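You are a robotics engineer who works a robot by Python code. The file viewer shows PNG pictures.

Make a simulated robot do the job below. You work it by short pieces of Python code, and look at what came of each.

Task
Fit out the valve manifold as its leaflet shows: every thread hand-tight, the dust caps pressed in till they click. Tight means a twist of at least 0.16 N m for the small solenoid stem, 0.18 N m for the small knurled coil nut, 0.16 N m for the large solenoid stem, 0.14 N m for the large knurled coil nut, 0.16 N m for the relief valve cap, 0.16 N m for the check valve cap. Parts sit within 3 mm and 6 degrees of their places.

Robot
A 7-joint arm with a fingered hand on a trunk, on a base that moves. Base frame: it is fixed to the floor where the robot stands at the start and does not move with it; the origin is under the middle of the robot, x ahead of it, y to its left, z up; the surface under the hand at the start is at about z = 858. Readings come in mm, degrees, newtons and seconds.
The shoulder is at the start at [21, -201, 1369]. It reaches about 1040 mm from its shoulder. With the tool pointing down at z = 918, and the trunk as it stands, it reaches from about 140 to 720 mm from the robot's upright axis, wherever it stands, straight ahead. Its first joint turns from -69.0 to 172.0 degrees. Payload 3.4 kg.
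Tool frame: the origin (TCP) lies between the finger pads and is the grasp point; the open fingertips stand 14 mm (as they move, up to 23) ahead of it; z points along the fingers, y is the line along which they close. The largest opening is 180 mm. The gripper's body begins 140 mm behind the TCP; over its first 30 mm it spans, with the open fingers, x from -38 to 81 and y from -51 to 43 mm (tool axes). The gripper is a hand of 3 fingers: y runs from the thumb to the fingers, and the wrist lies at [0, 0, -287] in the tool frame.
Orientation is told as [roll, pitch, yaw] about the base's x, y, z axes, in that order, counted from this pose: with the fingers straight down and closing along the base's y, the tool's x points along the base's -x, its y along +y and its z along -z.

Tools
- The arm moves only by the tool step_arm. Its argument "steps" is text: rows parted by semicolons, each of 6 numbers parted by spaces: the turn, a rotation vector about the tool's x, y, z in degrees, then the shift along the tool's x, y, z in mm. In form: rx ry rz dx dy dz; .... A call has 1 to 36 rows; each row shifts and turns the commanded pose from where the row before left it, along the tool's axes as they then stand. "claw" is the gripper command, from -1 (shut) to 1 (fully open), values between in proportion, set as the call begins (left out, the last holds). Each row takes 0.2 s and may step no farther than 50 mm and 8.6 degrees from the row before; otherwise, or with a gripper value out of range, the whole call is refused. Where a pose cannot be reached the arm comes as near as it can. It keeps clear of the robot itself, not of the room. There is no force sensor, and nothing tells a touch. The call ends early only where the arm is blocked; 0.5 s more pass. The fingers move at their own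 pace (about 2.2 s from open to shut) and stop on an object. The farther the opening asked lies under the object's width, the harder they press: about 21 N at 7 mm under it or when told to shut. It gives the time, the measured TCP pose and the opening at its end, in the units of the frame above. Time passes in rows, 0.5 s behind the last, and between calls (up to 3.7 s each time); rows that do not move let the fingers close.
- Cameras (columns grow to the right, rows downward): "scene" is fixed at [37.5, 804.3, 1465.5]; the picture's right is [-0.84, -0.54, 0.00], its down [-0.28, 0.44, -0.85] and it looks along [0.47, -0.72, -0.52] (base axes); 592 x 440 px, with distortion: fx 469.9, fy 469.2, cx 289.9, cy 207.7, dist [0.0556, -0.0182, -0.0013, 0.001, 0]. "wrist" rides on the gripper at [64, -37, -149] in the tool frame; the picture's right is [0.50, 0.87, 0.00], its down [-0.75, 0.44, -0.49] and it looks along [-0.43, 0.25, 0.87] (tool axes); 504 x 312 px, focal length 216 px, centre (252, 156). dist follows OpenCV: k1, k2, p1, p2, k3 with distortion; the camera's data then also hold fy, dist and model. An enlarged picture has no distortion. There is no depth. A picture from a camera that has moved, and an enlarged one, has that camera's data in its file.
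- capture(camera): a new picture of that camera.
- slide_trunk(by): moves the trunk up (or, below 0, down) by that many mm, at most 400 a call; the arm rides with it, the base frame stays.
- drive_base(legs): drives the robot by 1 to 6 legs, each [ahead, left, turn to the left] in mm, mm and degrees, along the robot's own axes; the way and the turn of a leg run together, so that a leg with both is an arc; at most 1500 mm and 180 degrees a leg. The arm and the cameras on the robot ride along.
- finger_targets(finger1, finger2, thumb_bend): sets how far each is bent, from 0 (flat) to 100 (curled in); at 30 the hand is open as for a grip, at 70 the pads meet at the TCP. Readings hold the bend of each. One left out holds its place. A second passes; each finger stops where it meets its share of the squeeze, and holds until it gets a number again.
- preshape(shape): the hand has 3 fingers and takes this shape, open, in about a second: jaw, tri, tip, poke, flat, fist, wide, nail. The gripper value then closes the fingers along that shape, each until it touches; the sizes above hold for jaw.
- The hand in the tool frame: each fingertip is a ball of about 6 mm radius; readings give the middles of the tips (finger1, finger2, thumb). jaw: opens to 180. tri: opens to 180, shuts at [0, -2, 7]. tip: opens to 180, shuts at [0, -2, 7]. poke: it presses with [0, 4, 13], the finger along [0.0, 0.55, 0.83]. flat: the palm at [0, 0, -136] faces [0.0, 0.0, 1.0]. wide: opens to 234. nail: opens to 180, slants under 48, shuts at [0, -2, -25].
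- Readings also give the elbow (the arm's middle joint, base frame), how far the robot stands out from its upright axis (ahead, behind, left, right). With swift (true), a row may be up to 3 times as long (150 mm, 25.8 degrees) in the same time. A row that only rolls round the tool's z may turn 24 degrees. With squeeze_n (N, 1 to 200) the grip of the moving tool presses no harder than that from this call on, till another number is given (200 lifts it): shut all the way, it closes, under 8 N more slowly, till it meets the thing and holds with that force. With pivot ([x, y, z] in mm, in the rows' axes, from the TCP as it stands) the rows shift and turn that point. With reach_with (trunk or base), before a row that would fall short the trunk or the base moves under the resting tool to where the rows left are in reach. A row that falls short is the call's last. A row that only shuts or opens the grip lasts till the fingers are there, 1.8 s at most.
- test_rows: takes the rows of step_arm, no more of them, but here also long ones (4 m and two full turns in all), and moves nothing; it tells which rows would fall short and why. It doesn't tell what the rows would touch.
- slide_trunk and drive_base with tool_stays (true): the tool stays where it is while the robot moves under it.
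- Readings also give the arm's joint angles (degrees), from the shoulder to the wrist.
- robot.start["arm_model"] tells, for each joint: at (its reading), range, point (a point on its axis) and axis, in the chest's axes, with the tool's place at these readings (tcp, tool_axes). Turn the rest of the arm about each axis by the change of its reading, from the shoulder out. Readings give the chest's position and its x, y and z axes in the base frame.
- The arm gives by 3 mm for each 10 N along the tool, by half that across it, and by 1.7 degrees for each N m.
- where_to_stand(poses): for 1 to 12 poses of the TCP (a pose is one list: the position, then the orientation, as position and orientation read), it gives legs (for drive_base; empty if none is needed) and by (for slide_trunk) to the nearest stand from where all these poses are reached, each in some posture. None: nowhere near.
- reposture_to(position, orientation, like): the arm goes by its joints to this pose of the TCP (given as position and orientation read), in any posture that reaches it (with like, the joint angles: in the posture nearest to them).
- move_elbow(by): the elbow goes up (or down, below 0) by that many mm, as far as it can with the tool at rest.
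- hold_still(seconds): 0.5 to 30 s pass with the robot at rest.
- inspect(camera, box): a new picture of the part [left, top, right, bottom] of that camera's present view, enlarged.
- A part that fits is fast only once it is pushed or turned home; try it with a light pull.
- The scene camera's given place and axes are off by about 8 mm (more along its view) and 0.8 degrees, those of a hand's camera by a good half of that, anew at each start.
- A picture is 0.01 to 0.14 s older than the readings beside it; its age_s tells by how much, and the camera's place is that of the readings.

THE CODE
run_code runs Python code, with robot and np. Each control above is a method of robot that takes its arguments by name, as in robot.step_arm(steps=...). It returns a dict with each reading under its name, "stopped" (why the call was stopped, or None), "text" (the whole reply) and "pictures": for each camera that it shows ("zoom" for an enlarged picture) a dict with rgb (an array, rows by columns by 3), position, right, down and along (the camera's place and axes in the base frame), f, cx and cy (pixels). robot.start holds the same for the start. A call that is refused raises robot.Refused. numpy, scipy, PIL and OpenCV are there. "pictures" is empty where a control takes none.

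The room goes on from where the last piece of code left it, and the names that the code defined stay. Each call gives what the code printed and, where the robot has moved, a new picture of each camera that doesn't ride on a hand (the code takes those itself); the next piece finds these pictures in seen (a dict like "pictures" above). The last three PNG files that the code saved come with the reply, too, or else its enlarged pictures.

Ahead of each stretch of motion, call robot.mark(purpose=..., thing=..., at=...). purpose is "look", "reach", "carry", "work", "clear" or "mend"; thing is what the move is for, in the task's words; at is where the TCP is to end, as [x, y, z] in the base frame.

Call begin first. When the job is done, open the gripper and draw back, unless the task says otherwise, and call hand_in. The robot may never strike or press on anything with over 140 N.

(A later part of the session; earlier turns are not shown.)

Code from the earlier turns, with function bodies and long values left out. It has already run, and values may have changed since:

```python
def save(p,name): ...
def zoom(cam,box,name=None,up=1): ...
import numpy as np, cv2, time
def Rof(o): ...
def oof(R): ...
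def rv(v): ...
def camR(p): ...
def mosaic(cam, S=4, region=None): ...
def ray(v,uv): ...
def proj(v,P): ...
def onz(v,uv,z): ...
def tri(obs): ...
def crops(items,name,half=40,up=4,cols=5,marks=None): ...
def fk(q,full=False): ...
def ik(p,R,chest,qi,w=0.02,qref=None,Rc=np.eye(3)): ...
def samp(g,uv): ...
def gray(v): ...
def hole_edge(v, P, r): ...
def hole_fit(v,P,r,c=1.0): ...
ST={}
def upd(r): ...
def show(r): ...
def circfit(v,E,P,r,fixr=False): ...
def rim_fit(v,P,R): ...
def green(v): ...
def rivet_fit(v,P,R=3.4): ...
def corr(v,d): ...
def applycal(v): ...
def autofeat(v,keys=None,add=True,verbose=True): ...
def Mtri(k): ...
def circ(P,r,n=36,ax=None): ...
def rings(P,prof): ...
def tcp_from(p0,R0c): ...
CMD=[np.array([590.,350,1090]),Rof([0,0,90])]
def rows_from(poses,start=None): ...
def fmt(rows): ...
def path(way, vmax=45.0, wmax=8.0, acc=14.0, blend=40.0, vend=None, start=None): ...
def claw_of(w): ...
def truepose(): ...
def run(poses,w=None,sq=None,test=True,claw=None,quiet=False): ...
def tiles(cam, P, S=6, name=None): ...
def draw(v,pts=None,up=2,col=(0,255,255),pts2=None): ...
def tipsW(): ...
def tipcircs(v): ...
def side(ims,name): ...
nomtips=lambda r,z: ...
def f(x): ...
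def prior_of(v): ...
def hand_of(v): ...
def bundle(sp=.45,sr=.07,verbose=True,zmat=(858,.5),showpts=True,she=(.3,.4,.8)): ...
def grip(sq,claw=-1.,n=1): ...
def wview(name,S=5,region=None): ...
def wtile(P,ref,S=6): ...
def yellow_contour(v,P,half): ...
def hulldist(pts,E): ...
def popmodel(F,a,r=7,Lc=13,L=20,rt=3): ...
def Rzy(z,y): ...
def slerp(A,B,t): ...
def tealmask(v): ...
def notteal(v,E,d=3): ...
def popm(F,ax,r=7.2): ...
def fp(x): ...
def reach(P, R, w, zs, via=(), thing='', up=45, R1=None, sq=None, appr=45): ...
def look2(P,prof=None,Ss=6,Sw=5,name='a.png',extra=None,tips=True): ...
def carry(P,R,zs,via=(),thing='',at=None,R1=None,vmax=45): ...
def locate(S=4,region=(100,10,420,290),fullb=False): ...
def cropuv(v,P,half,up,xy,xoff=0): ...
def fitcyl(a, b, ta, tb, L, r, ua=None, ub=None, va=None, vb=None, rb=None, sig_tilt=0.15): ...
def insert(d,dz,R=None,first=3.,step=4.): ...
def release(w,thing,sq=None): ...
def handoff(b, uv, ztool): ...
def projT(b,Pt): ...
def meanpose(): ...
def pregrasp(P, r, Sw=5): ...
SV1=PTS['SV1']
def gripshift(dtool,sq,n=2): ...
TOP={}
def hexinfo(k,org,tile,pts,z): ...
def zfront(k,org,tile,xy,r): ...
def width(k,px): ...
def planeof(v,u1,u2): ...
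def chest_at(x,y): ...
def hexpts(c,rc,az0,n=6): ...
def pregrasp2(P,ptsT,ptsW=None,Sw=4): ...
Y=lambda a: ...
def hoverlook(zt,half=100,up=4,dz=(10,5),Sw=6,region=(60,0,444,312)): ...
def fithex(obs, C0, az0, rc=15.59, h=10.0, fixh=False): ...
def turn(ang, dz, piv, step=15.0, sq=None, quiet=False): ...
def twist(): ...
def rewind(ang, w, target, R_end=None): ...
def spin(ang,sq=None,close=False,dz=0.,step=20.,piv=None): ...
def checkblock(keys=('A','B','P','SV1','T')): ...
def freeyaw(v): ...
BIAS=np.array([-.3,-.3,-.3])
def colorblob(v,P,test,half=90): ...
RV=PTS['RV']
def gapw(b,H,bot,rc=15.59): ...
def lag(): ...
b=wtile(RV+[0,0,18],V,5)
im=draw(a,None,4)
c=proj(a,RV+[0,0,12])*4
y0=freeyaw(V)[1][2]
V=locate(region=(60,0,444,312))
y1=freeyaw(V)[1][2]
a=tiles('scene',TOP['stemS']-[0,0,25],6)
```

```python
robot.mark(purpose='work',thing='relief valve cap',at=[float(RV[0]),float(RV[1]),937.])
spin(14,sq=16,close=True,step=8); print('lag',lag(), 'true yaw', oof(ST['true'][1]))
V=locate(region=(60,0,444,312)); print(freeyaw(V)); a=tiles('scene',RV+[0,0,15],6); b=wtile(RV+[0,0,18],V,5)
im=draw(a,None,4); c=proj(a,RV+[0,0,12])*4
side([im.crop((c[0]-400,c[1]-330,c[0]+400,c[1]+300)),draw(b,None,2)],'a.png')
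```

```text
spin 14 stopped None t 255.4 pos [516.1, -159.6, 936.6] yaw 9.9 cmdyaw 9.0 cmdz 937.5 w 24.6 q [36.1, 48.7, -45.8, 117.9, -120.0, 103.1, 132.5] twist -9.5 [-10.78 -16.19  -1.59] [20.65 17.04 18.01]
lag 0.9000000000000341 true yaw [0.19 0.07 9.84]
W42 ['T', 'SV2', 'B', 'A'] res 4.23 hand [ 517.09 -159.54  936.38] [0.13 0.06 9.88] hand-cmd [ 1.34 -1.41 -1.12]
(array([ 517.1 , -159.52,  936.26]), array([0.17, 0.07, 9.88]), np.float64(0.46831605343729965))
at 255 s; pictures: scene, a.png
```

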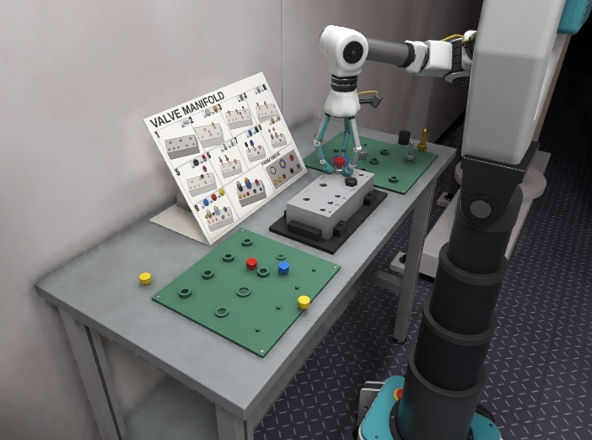

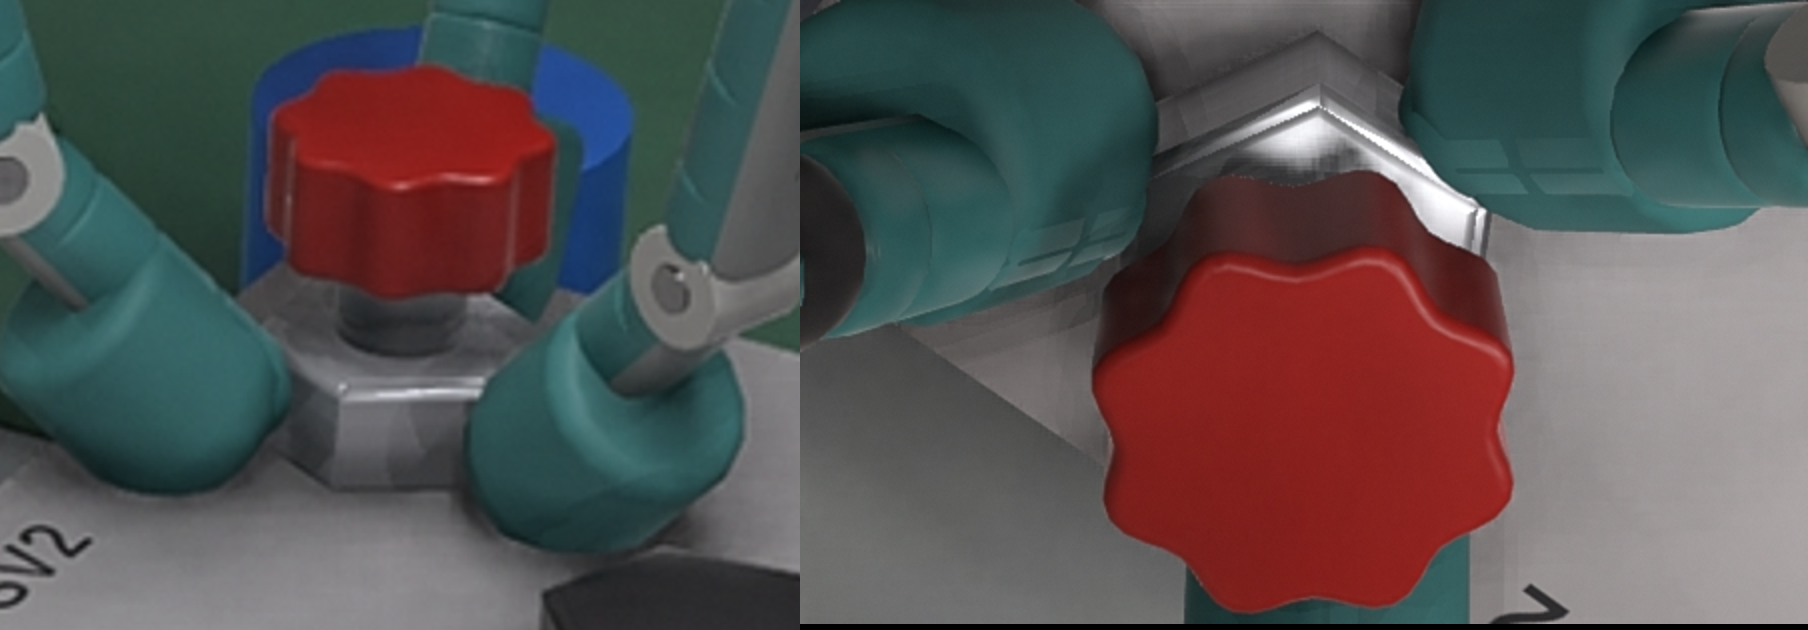

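```python
spin(7,step=8); print('lag',lag(), 'true yaw', oof(ST['true'][1]))
V=locate(region=(60,0,444,312)); y0=freeyaw(V)[1][2]; a=tiles('scene',RV+[0,0,15],6); b=wtile(RV+[0,0,18],V,5)
im=draw(a,None,4); c=proj(a,RV+[0,0,12])*4
side([im.crop((c[0]-400,c[1]-330,c[0]+400,c[1]+300)),draw(b,None,2)],'a.png')
release(46,'relief valve cap')
V=locate(region=(60,0,444,312)); y1=freeyaw(V)[1][2]; print(y0,y1,'torque',(y0-y1)/1.7)
a=tiles('scene',RV+[0,0,15],6); b=wtile(RV+[0,0,18],V,5)
im=draw(a,None,4); c=proj(a,RV+[0,0,12])*4
side([im.crop((c[0]-400,c[1]-330,c[0]+400,c[1]+300)),draw(b,None,2)],'b.png')
```

```text
spin 7 stopped None t 256.5 pos [515.7, -159.7, 936.6] yaw 3.0 cmdyaw 2.0 cmdz 937.5 w 24.8 q [35.3, 48.2, -44.9, 118.1, -120.7, 103.9, 139.2] twist -6.6 [-10.78  -9.97   0.98] [20.65 17.75 17.5 ]
lag 1.0000000000000284 true yaw [-0.07  0.03  3.08]
W43 ['T', 'SV2', 'B'] res 5.31 hand [ 516.53 -159.52  936.31] [-0.07 -0.02  3.06] hand-cmd [ 0.79 -1.39 -1.19]
stopped: None | t 258.0 pos [516.1, -158.8, 936.8] ori [-0.1, 0.1, 2.4] w 46.1 q [35.3, 48.1, -44.8, 118.2, -120.6, 104.1, 139.9] tips [[26.1, 13.9, 7.3], [-25.0, 15.3, 7.5], [-0.2, -30.9, 6.4]]
["joints allow a turn about the tool's z of: [40.0, -320.0]"]
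W44 ['T', 'B'] res 1.56 hand [ 515.46 -159.19  937.1 ] [-0.08  0.02  2.34] hand-cmd [-0.29 -1.07 -0.4 ]
3.0729119630875297 2.345363843728607 torque 0.42796948197583695
at 258 s; pictures: scene, a.png, b.png
```

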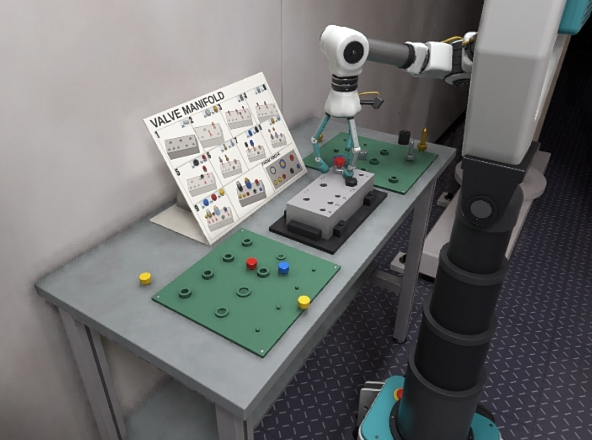

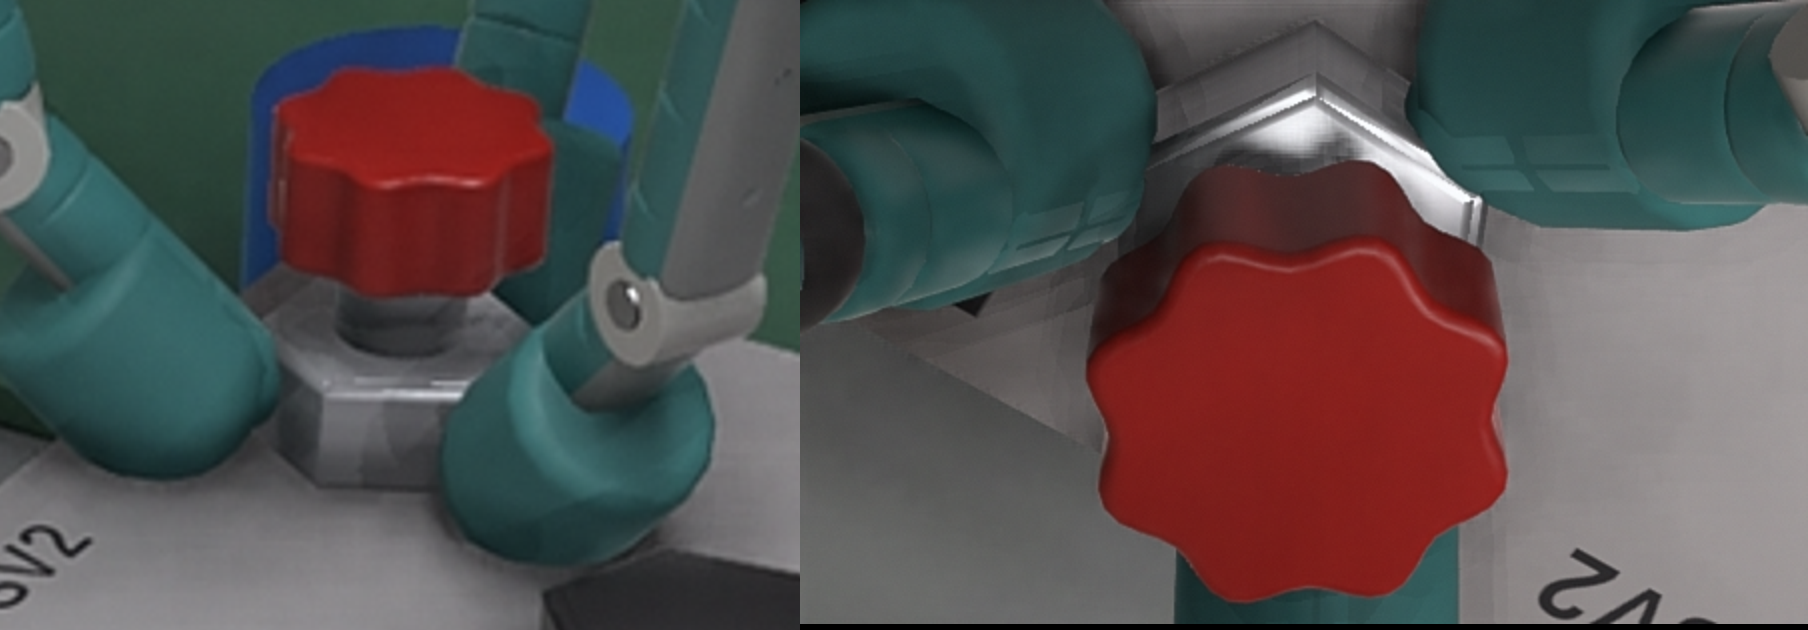

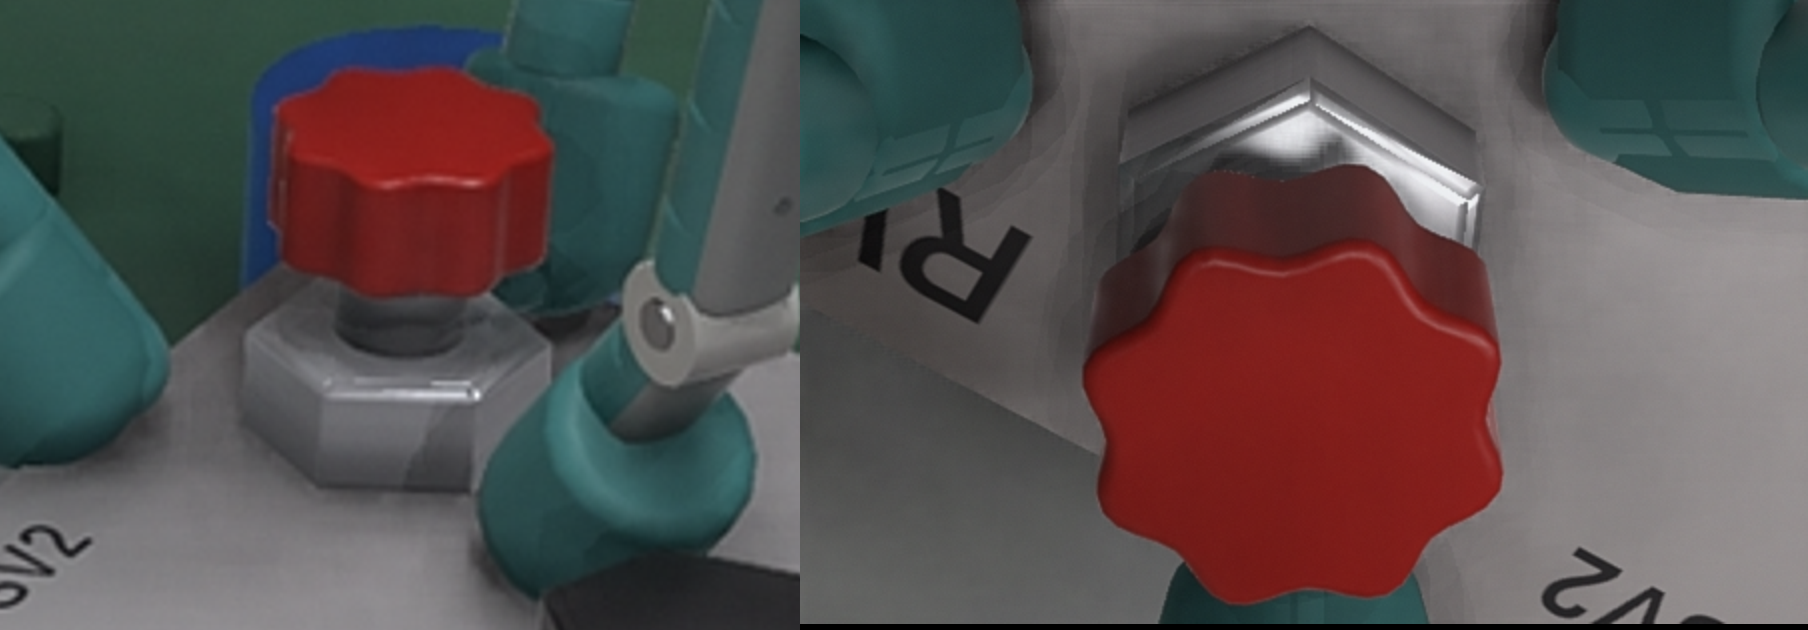

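```python
P=np.r_[TOP['stemS'][:2],883.3]-BIAS
reach(P,Y(29.7),44,990,thing='small solenoid stem',appr=70)
a,b,zt=pregrasp2(np.r_[TOP['stemS'][:2],880.],hexpts([0,0,0],15.59,0),None,Sw=4)
print(zt)
```

```text
stopped: None | t 261.3 pos [435.9, -450.0, 882.5] ori [-0.2, 0.2, 29.9] w 43.6 q [22.4, 94.6, -57.1, 109.1, -98.8, 56.1, 79.2] tips [[24.2, 13.1, 6.8], [-25.5, 14.4, 6.8], [-0.1, -28.2, 6.6]]
["joints allow a turn about the tool's z of: [90.0, -250.0]"]
  true [ 435.03 -450.46  882.42] [-0.09  0.2  29.86] true-cmd [ 2.74 -2.87 -1.18] [-0.18  0.13  0.16]
top at tool z 2.458390746801342
centre px [463.2  304.95] mm/px(2x) ~0.096
2.458390746801342
at 261 s; pictures: scene, a.png
```

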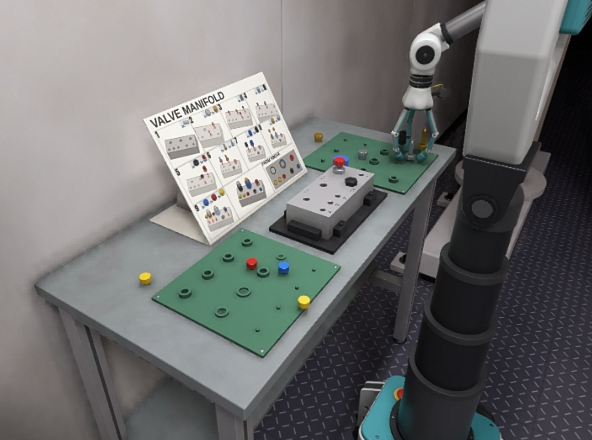

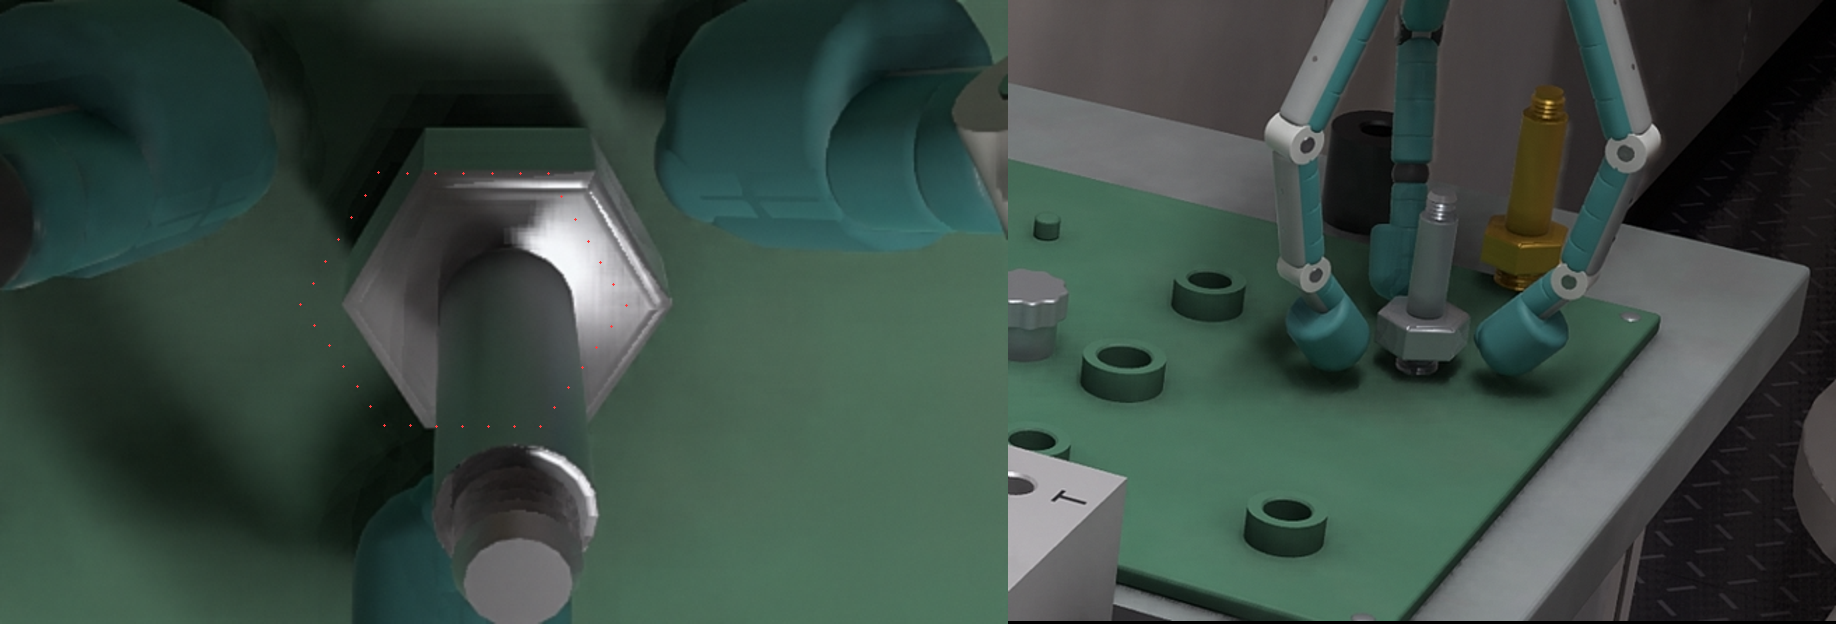

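```python
o=handoff(b,np.array((507,303))/2,zt+.7); print(o)
run([(CMD[0]+CMD[1]@np.r_[o[:2],-.5],CMD[1])],w=38)
a,b,zt=pregrasp2(np.r_[TOP['stemS'][:2],879.3],hexpts([0,0,0],15.59,0),None,Sw=4)
```

```text
[2.   3.7  3.16]
stopped: None | t 262.2 pos [430.8, -448.3, 883.0] ori [-0.2, 0.2, 29.9] w 36.7 q [22.2, 95.2, -57.4, 110.0, -99.0, 55.5, 79.9] tips [[20.4, 11.9, 7.3], [-21.1, 11.8, 7.1], [-0.3, -24.9, 7.1]]
["joints allow a turn about the tool's z of: [90.0, -250.0]"]
  true [ 430.93 -448.86  883.58] [-0.3   0.21 29.82] true-cmd [ 2.21 -3.5  -0.52] [-0.36  0.03  0.12]
top at tool z 3.9898916357785765
centre px [508.06 300.21] mm/px(2x) ~0.096
at 262 s; pictures: scene, a.png
```

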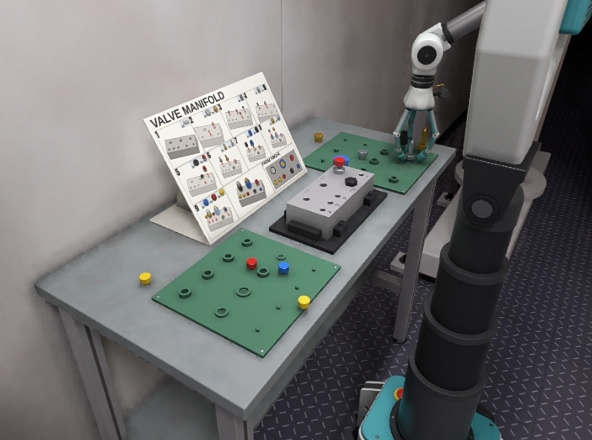

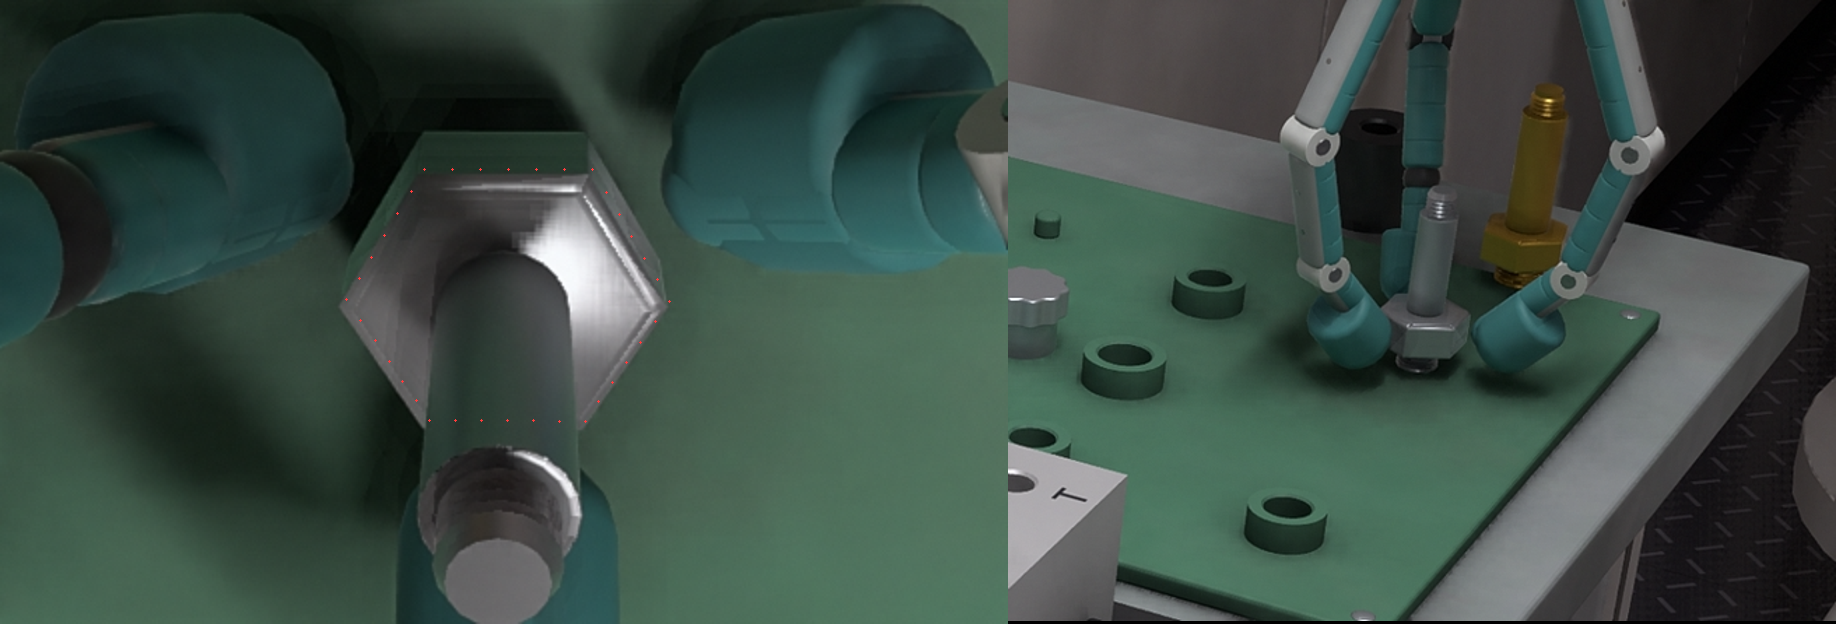

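```python
gripshift([-.3,-.2,0.],7); print(twist())
a=tiles('scene',TOP['stemS']-[0,0,25],6); draw(a,None,1.5).save('b.png')
assert 22<ST['gripper_width']<29
robot.mark(purpose='carry',thing='small solenoid stem',at=[float(SV1[0]),float(SV1[1]),942.])
way=[(np.r_[CMD[0][:2],965],CMD[1]),((450,-340,1005),Y(95)),((480,-150,1005),Y(190)),((SV1[0],SV1[1],995),Y(270)),((SV1[0],SV1[1],954.),Y(270))]
ps=path(way,wmax=8.4,blend=30,vend=5); print(len(ps))
run(ps,claw=-1,sq=14); print(twist())
V=locate(region=(60,0,444,312)); hp=ST['true'][0]
a=tiles('scene',hp+[0,0,5],6); b=wtile(hp+[0,0,15],V,4)
im=draw(a,None,3); c=proj(a,hp+[0,0,5])*3; oa=np.round(c-[350,450]); 
side([im.crop((oa[0],oa[1],oa[0]+700,oa[1]+936)),draw(b,None,3).crop((356,0,1156,936))],'a.png')
```

```text
stopped: None | t 263.3 pos [430.8, -448.3, 883.0] ori [-0.2, 0.2, 29.9] w 22.7 q [22.2, 95.2, -57.4, 110.0, -98.9, 55.6, 79.8] tips [[15.0, 10.0, 6.9], [-16.6, 10.6, 8.1], [-0.2, -17.5, 7.6]]
["joints allow a turn about the tool's z of: [90.0, -250.0]"]
(np.float64(0.158283047519537), array([ 3.69, -2.56, -0.65]), array([18.03, 19.7 , 17.5 ]))
35
stopped: None | t 270.9 pos [512.1, 0.6, 954.8] ori [0.0, 0.2, -90.0] w 22.9 q [64.1, 30.7, -78.7, 111.5, -111.9, 95.5, -102.3] tips [[13.8, 8.9, 5.6], [-16.7, 9.8, 7.3], [-0.1, -16.1, 7.4]]
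["joints allow a turn about the tool's z of: [280.0, -70.0]"]
  true [512.08  -0.88 954.64] [  0.03   0.16 -90.01] true-cmd [-0.43 -2.19  0.64] [ 0.16 -0.03 -0.01]
(np.float64(0.6858934797905741), array([ 2.82, -0.41, -0.36]), array([16.42, 19.36, 16.1 ]))
W45 ['SV2', 'B', 'A'] res 2.18 hand [511.29   1.59 954.02] [ -0.03   0.18 -90.  ] hand-cmd [-1.22  0.28  0.02]
at 271 s; pictures: scene, b.png, a.png
```

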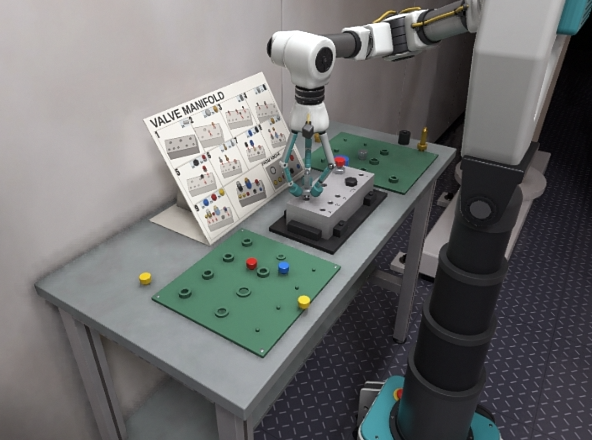

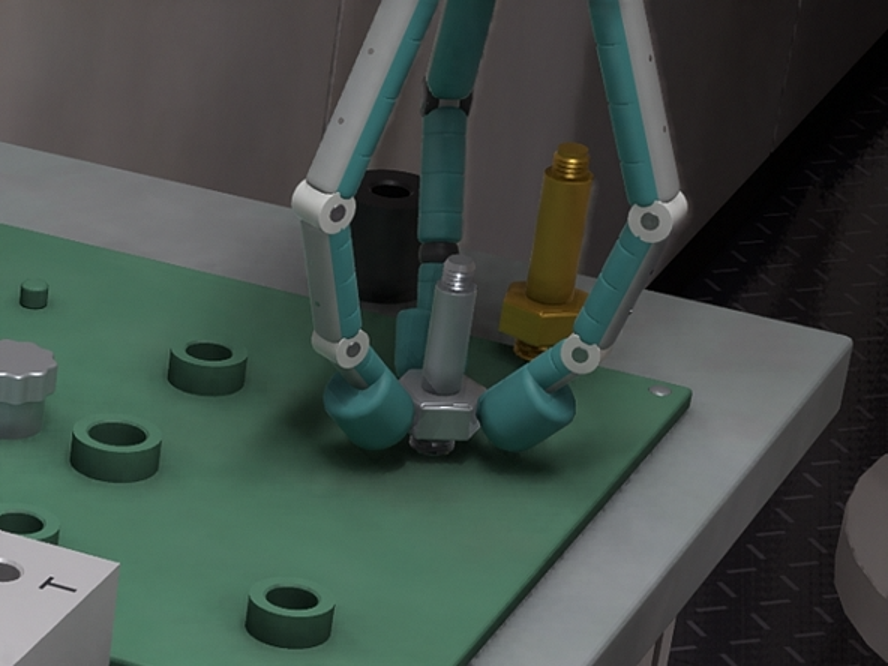

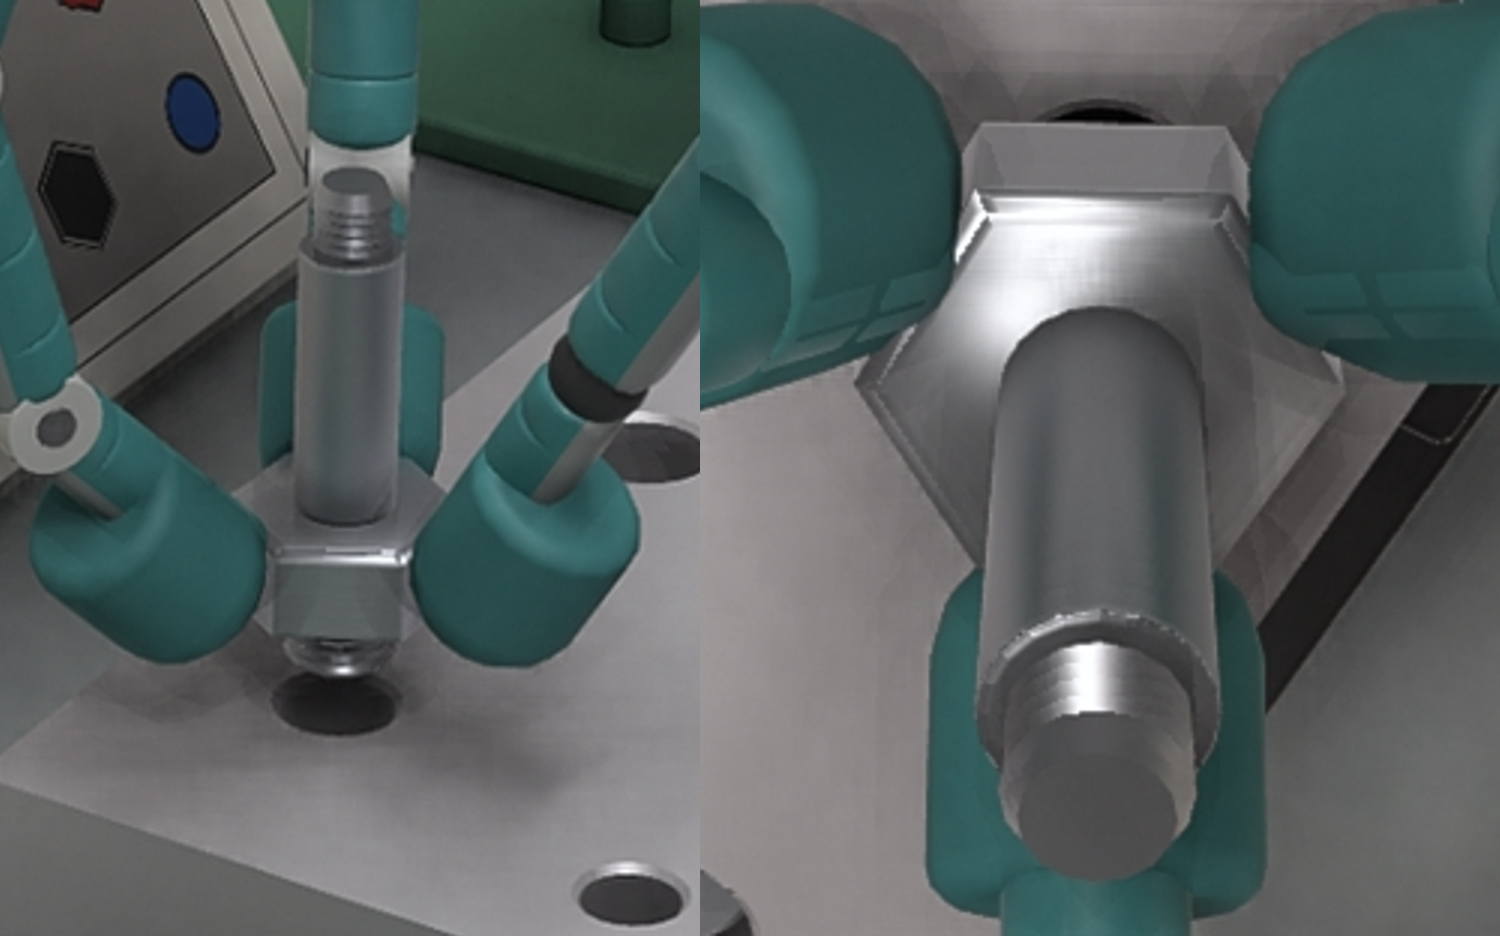

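```python
A_=lambda q:(oa+np.array(q,float))/3; B_=lambda q:(np.array(q,float)-[700-356,0])/3
obs=[(b,B_(q),l) for q,l in [((980,122),1),((1227,126),1),((976,191),0),((1234,195),0),((854,383),0),((1346,390),0)]]
obs+=[(a,A_(q),l) for q,l in [((274,562),0),((404,564),0),((274,638),1),((400,641),1)]]
x,ax=fithex(obs,ST['true'][0]+[0,0,-4],30,h=11)
Tk=tri([(a,A_((355,183))),(b,B_((1097,817)))]); print('top',Tk)
ax2=(x[:3]-Tk[0]); L=np.linalg.norm(ax2); ax2/=L; print(L,ax2,np.degrees(np.arccos(-ax2[2])))
tip=x[:3]+ax2*21.3; print('tip',tip,'d',SV1-tip, 'tool',ST['true'][1].T@(x[:3]-ST['true'][0]))
```

```text
hex [512.65   0.58 949.6   29.2   -0.     0.67  11.16] res 0.39 [np.int64(2), np.int64(1), np.int64(2), np.int64(1), np.int64(3), np.int64(0), np.int64(1), np.int64(2), np.int64(1), np.int64(2)]
top (array([513.02,  -0.61, 995.  ]), [0.05417387512395165, 0.0541738751238124])
45.421987732294035 [-0.01  0.03 -1.  ] 1.5657269359729913
tip [512.48   1.13 928.3 ] d [ 0.03  0.17 -6.53] tool [-1.02  1.36  4.42]
at 271 s; pictures: none, as the robot has not moved
```

```python
insert([0,.3],14.5,first=4.,step=3.5); print(twist())
def lookH(H,dz=18,Sw=4,name='a.png'):
    global A_,B_,V,a,b
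    V=locate(region=(60,0,444,312)); hp=ST['true'][0]
    a=tiles('scene',hp+[0,0,5],6); b=wtile(hp+[0,0,dz],V,Sw)
    im=draw(a,None,3); c=proj(a,hp+[0,0,5])*3; oa=np.round(c-[350,450])
    side([im.crop((oa[0],oa[1],oa[0]+700,oa[1]+936)),draw(b,None,3).crop((356,0,1156,936))],name)
    A_=lambda q:(oa+np.array(q,float))/3; B_=lambda q:(np.array(q,float)-[700-356,0])/3
lookH(SV1)
```

```text
stopped: None | t 272.2 pos [511.9, 2.1, 941.4] ori [0.1, 0.3, -90.0] w 22.9 q [63.2, 30.8, -79.4, 111.0, -113.1, 94.4, -102.7] tips [[15.3, 8.8, 8.2], [-15.5, 9.6, 7.4], [-0.1, -16.1, 7.4]]
["joints allow a turn about the tool's z of: [290.0, -70.0]"]
  true [511.15   1.18 941.08] [  0.07   0.42 -90.03] true-cmd [-1.36 -0.43  1.58] [ 0.42 -0.07 -0.03]
(np.float64(-0.7407122177002918), array([-0.09, -1.77, -0.36]), array([17.65, 18.23, 16.1 ]))
W46 ['SV2', 'B', 'A', 'r5'] res 2.34 hand [510.82   1.99 941.8 ] [  0.03   0.25 -89.97] hand-cmd [-1.69  0.38  2.3 ]
at 272 s; pictures: scene, a.png
```

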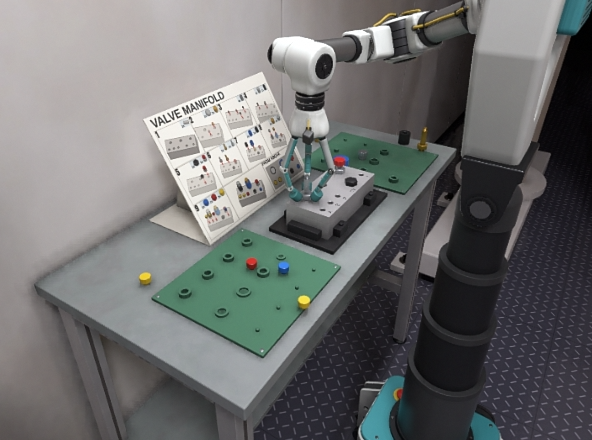

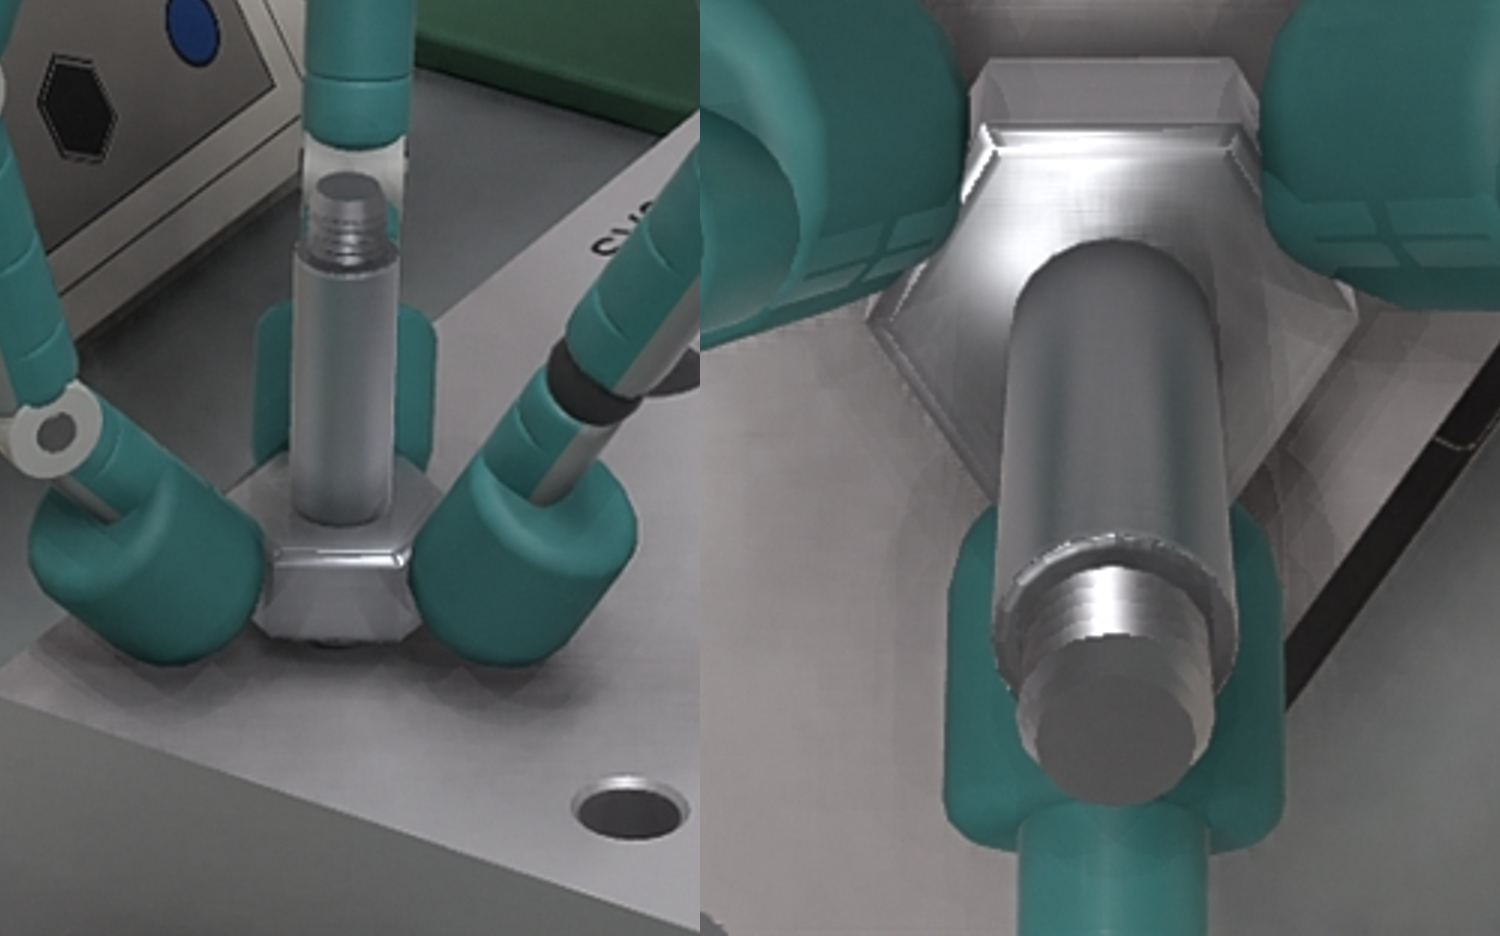

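```python
g=gapw(b,SV1,[B_((989,58)),B_((1233,58))])
robot.mark(purpose='work',thing='small solenoid stem',at=[float(SV1[0]),float(SV1[1]),937.])
spin(272,sq=14,dz=.8,piv=np.array([-.85,1.5])); print('lag',lag())
lookH(SV1)
```

```text
gap 3.81 az 31.0 res 1.67
spin 272 stopped None t 276.0 pos [511.1, 1.0, 940.3] yaw -1.5 cmdyaw -2.0 cmdz 938.7 w 23.8 q [50.0, 28.2, -63.9, 111.6, -121.8, 105.5, 162.4] twist 0.6 [ 4.56 -2.3  -0.36] [16.39 18.34 16.1 ]
lag 0.5000000000000284
W47 ['SV2', 'P', 'B', 'A', 'r5'] res 3.11 hand [511.18  -0.29 940.08] [-0.02 -0.01 -1.45] hand-cmd [-1.92  0.42  1.38]
at 276 s; pictures: scene, a.png
```

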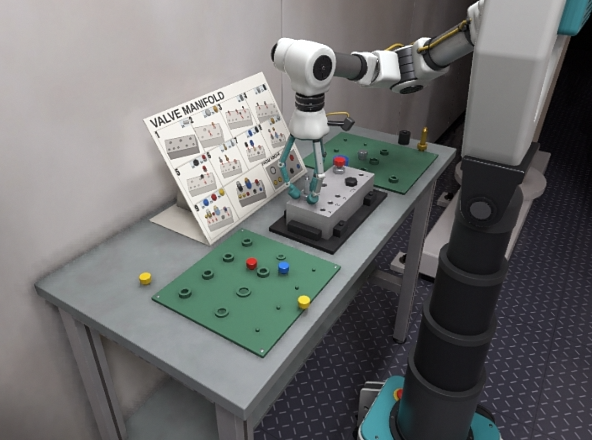

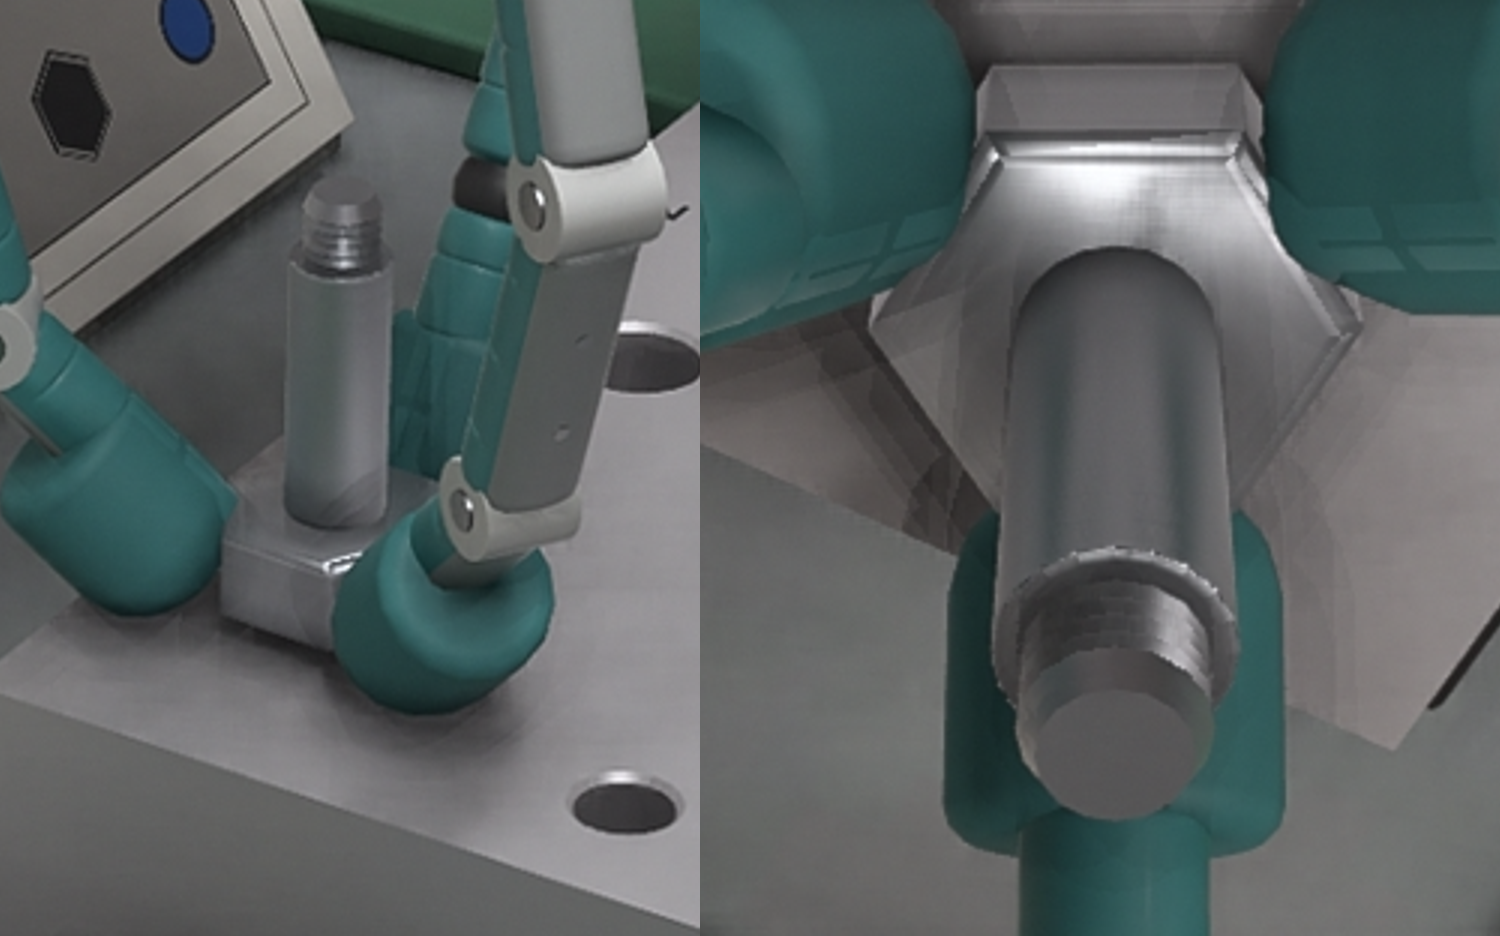

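```python
g=gapw(b,SV1,[B_((996,66)),B_((1238,63))])
rewind(300,40,np.r_[SV1[:2]+[1.4,-.3],939.4])
spin(300,sq=14,close=True,dz=.7); print('lag',lag())
rewind(300,40,np.r_[SV1[:2]+[1.4,-.3],937.9])
lookH(SV1)
```

```text
gap 2.32 az 58.8 res 1.36
stopped: None | t 280.8 pos [514.0, 0.8, 939.7] ori [-0.3, -0.1, -61.5] w 40.6 q [79.2, 29.9, -98.6, 109.7, -104.0, 80.5, -126.4] tips [[23.5, 13.1, 6.7], [-23.5, 13.4, 7.2], [0.0, -25.5, 6.3]]
["joints allow a turn about the tool's z of: [310.0, -40.0]"]
spin 300 stopped None t 286.0 pos [513.9, 0.5, 938.3] yaw -1.6 cmdyaw -2.0 cmdz 938.7 w 24.2 q [49.8, 28.3, -63.8, 111.5, -122.0, 105.3, 162.2] twist -0.2 [-0.64  0.66 -0.65] [18.36 17.55 17.5 ]
lag 0.4000000000000341
stopped: None | t 290.7 pos [513.8, 0.6, 937.9] ori [0.1, 0.3, -61.8] w 39.5 q [78.6, 30.2, -98.2, 109.9, -104.5, 80.3, -126.4] tips [[23.9, 14.2, 7.7], [-21.8, 12.6, 7.0], [-0.3, -25.8, 6.6]]
["joints allow a turn about the tool's z of: [310.0, -40.0]"]
W48 ['SV2', 'P', 'B', 'A'] res 2.07 hand [512.22   0.46 937.37] [  0.02   0.2  -61.86] hand-cmd [-1.69 -0.55 -0.53]
at 291 s; pictures: scene, a.png
```

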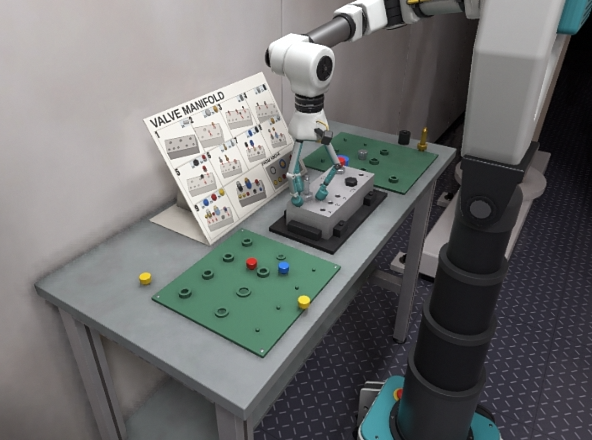

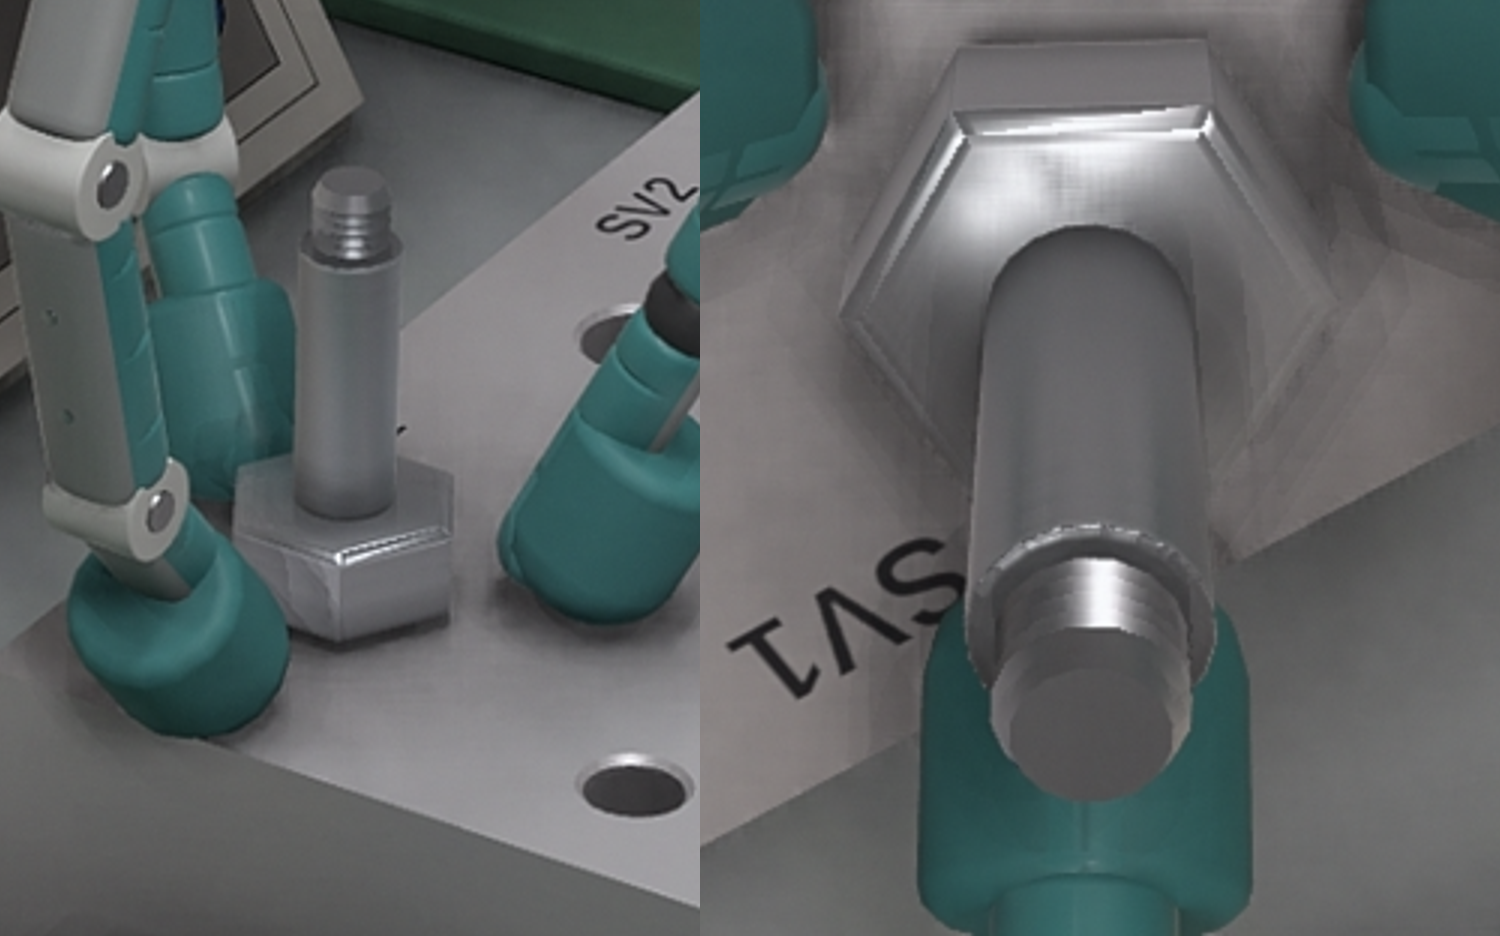

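```python
g=gapw(b,SV1,[B_((959,47)),B_((1206,40))])
obs=[(b,B_(q),l) for q,l in [((959,47),1),((1206,40),1),((953,113),0),((1213,107),0),((838,317),0),((1338,303),0)]]
obs+=[(a,A_(q),l) for q,l in [((340,566),0),((452,538),0),((340,642),1),((449,614),1),((234,533),0)]]
x,ax=fithex(obs,SV1+[0,0,13],0,h=11.1); print('gap',x[2]-x[6]-921.86)
Tk=tri([(a,A_((350,181))),(b,B_((1090,735)))]); print('top',Tk, Tk[0][2]-921.86-56.55)
```

```text
gap 1.49 az 0.5 res 1.47
hex [512.29   1.25 934.92  -0.24  -0.42   0.68  11.18] res 0.37 [np.int64(3), np.int64(2), np.int64(3), np.int64(2), np.int64(4), np.int64(1), np.int64(2), np.int64(3), np.int64(2), np.int64(3), np.int64(1)]
gap 1.8830569167696467
top (array([512.71,   1.1 , 980.8 ]), [0.15741208376124535, 0.15741208376126303]) 2.3922844301211654
at 291 s; pictures: none, as the robot has not moved
```

```python
spin(300,sq=14,close=True,dz=.4); print('lag',lag())
if twist()[0]>-4 and lag()<.7:
    rewind(300,40,np.r_[SV1[:2]+[1.4,0],937.6])
    spin(130,sq=15,close=True,dz=.2); print('lag',lag())
    for i in range(4):
        if twist()[0]<-4 or lag()>.6: break
        spin(36); print('lag',lag())
lookH(SV1)
```

```text
spin 300 stopped None t 295.9 pos [514.1, -0.1, 936.4] yaw -1.8 cmdyaw -2.0 cmdz 937.5 w 25.3 q [50.3, 28.3, -64.7, 111.3, -121.8, 104.8, 162.8] twist -1.4 [-1.46 -3.79  1.02] [18.21 16.36 16.9 ]
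lag 0.20000000000004547
stopped: None | t 300.6 pos [511.6, 0.5, 936.5] ori [-0.2, 0.2, -61.5] w 40.9 q [79.2, 30.0, -98.7, 109.8, -104.1, 80.2, -126.5] tips [[23.3, 14.1, 7.2], [-23.0, 13.2, 7.5], [-0.1, -26.9, 6.8]]
["joints allow a turn about the tool's z of: [310.0, -40.0]"]
spin 130 stopped None t 304.0 pos [513.0, 1.1, 937.0] yaw 168.3 cmdyaw 168.0 cmdz 937.4 w 24.9 q [69.2, 30.8, -87.2, 110.0, -109.9, 88.9, 0.9] twist 0.1 [ 1.54  0.46 -1.58] [17.01 17.24 18.11]
lag 0.3000000000000398
spin 36 stopped None t 305.3 pos [513.0, 1.5, 936.8] yaw 132.3 cmdyaw 132.0 cmdz 937.4 w 24.8 q [65.6, 30.6, -83.1, 109.9, -111.8, 91.9, 35.6] twist -0.2 [ 1.54  0.46 -2.71] [17.01 17.24 16.92]
lag 0.30000000000001137
spin 36 stopped None t 306.5 pos [513.6, 2.2, 936.0] yaw 96.5 cmdyaw 96.0 cmdz 937.4 w 24.7 q [61.7, 30.7, -78.4, 110.3, -114.0, 94.7, 69.8] twist -7.3 [ -8.78 -10.39  -2.71] [18.24 17.59 16.92]
lag 0.5
W49 ['SV2', 'P', 'B', 'A', 'r7', 'r6'] res 2.10 hand [513.24   2.08 936.23] [ 0.05 -0.26 96.48] hand-cmd [-0.67  0.77 -1.17]
at 307 s; pictures: scene, a.png
```

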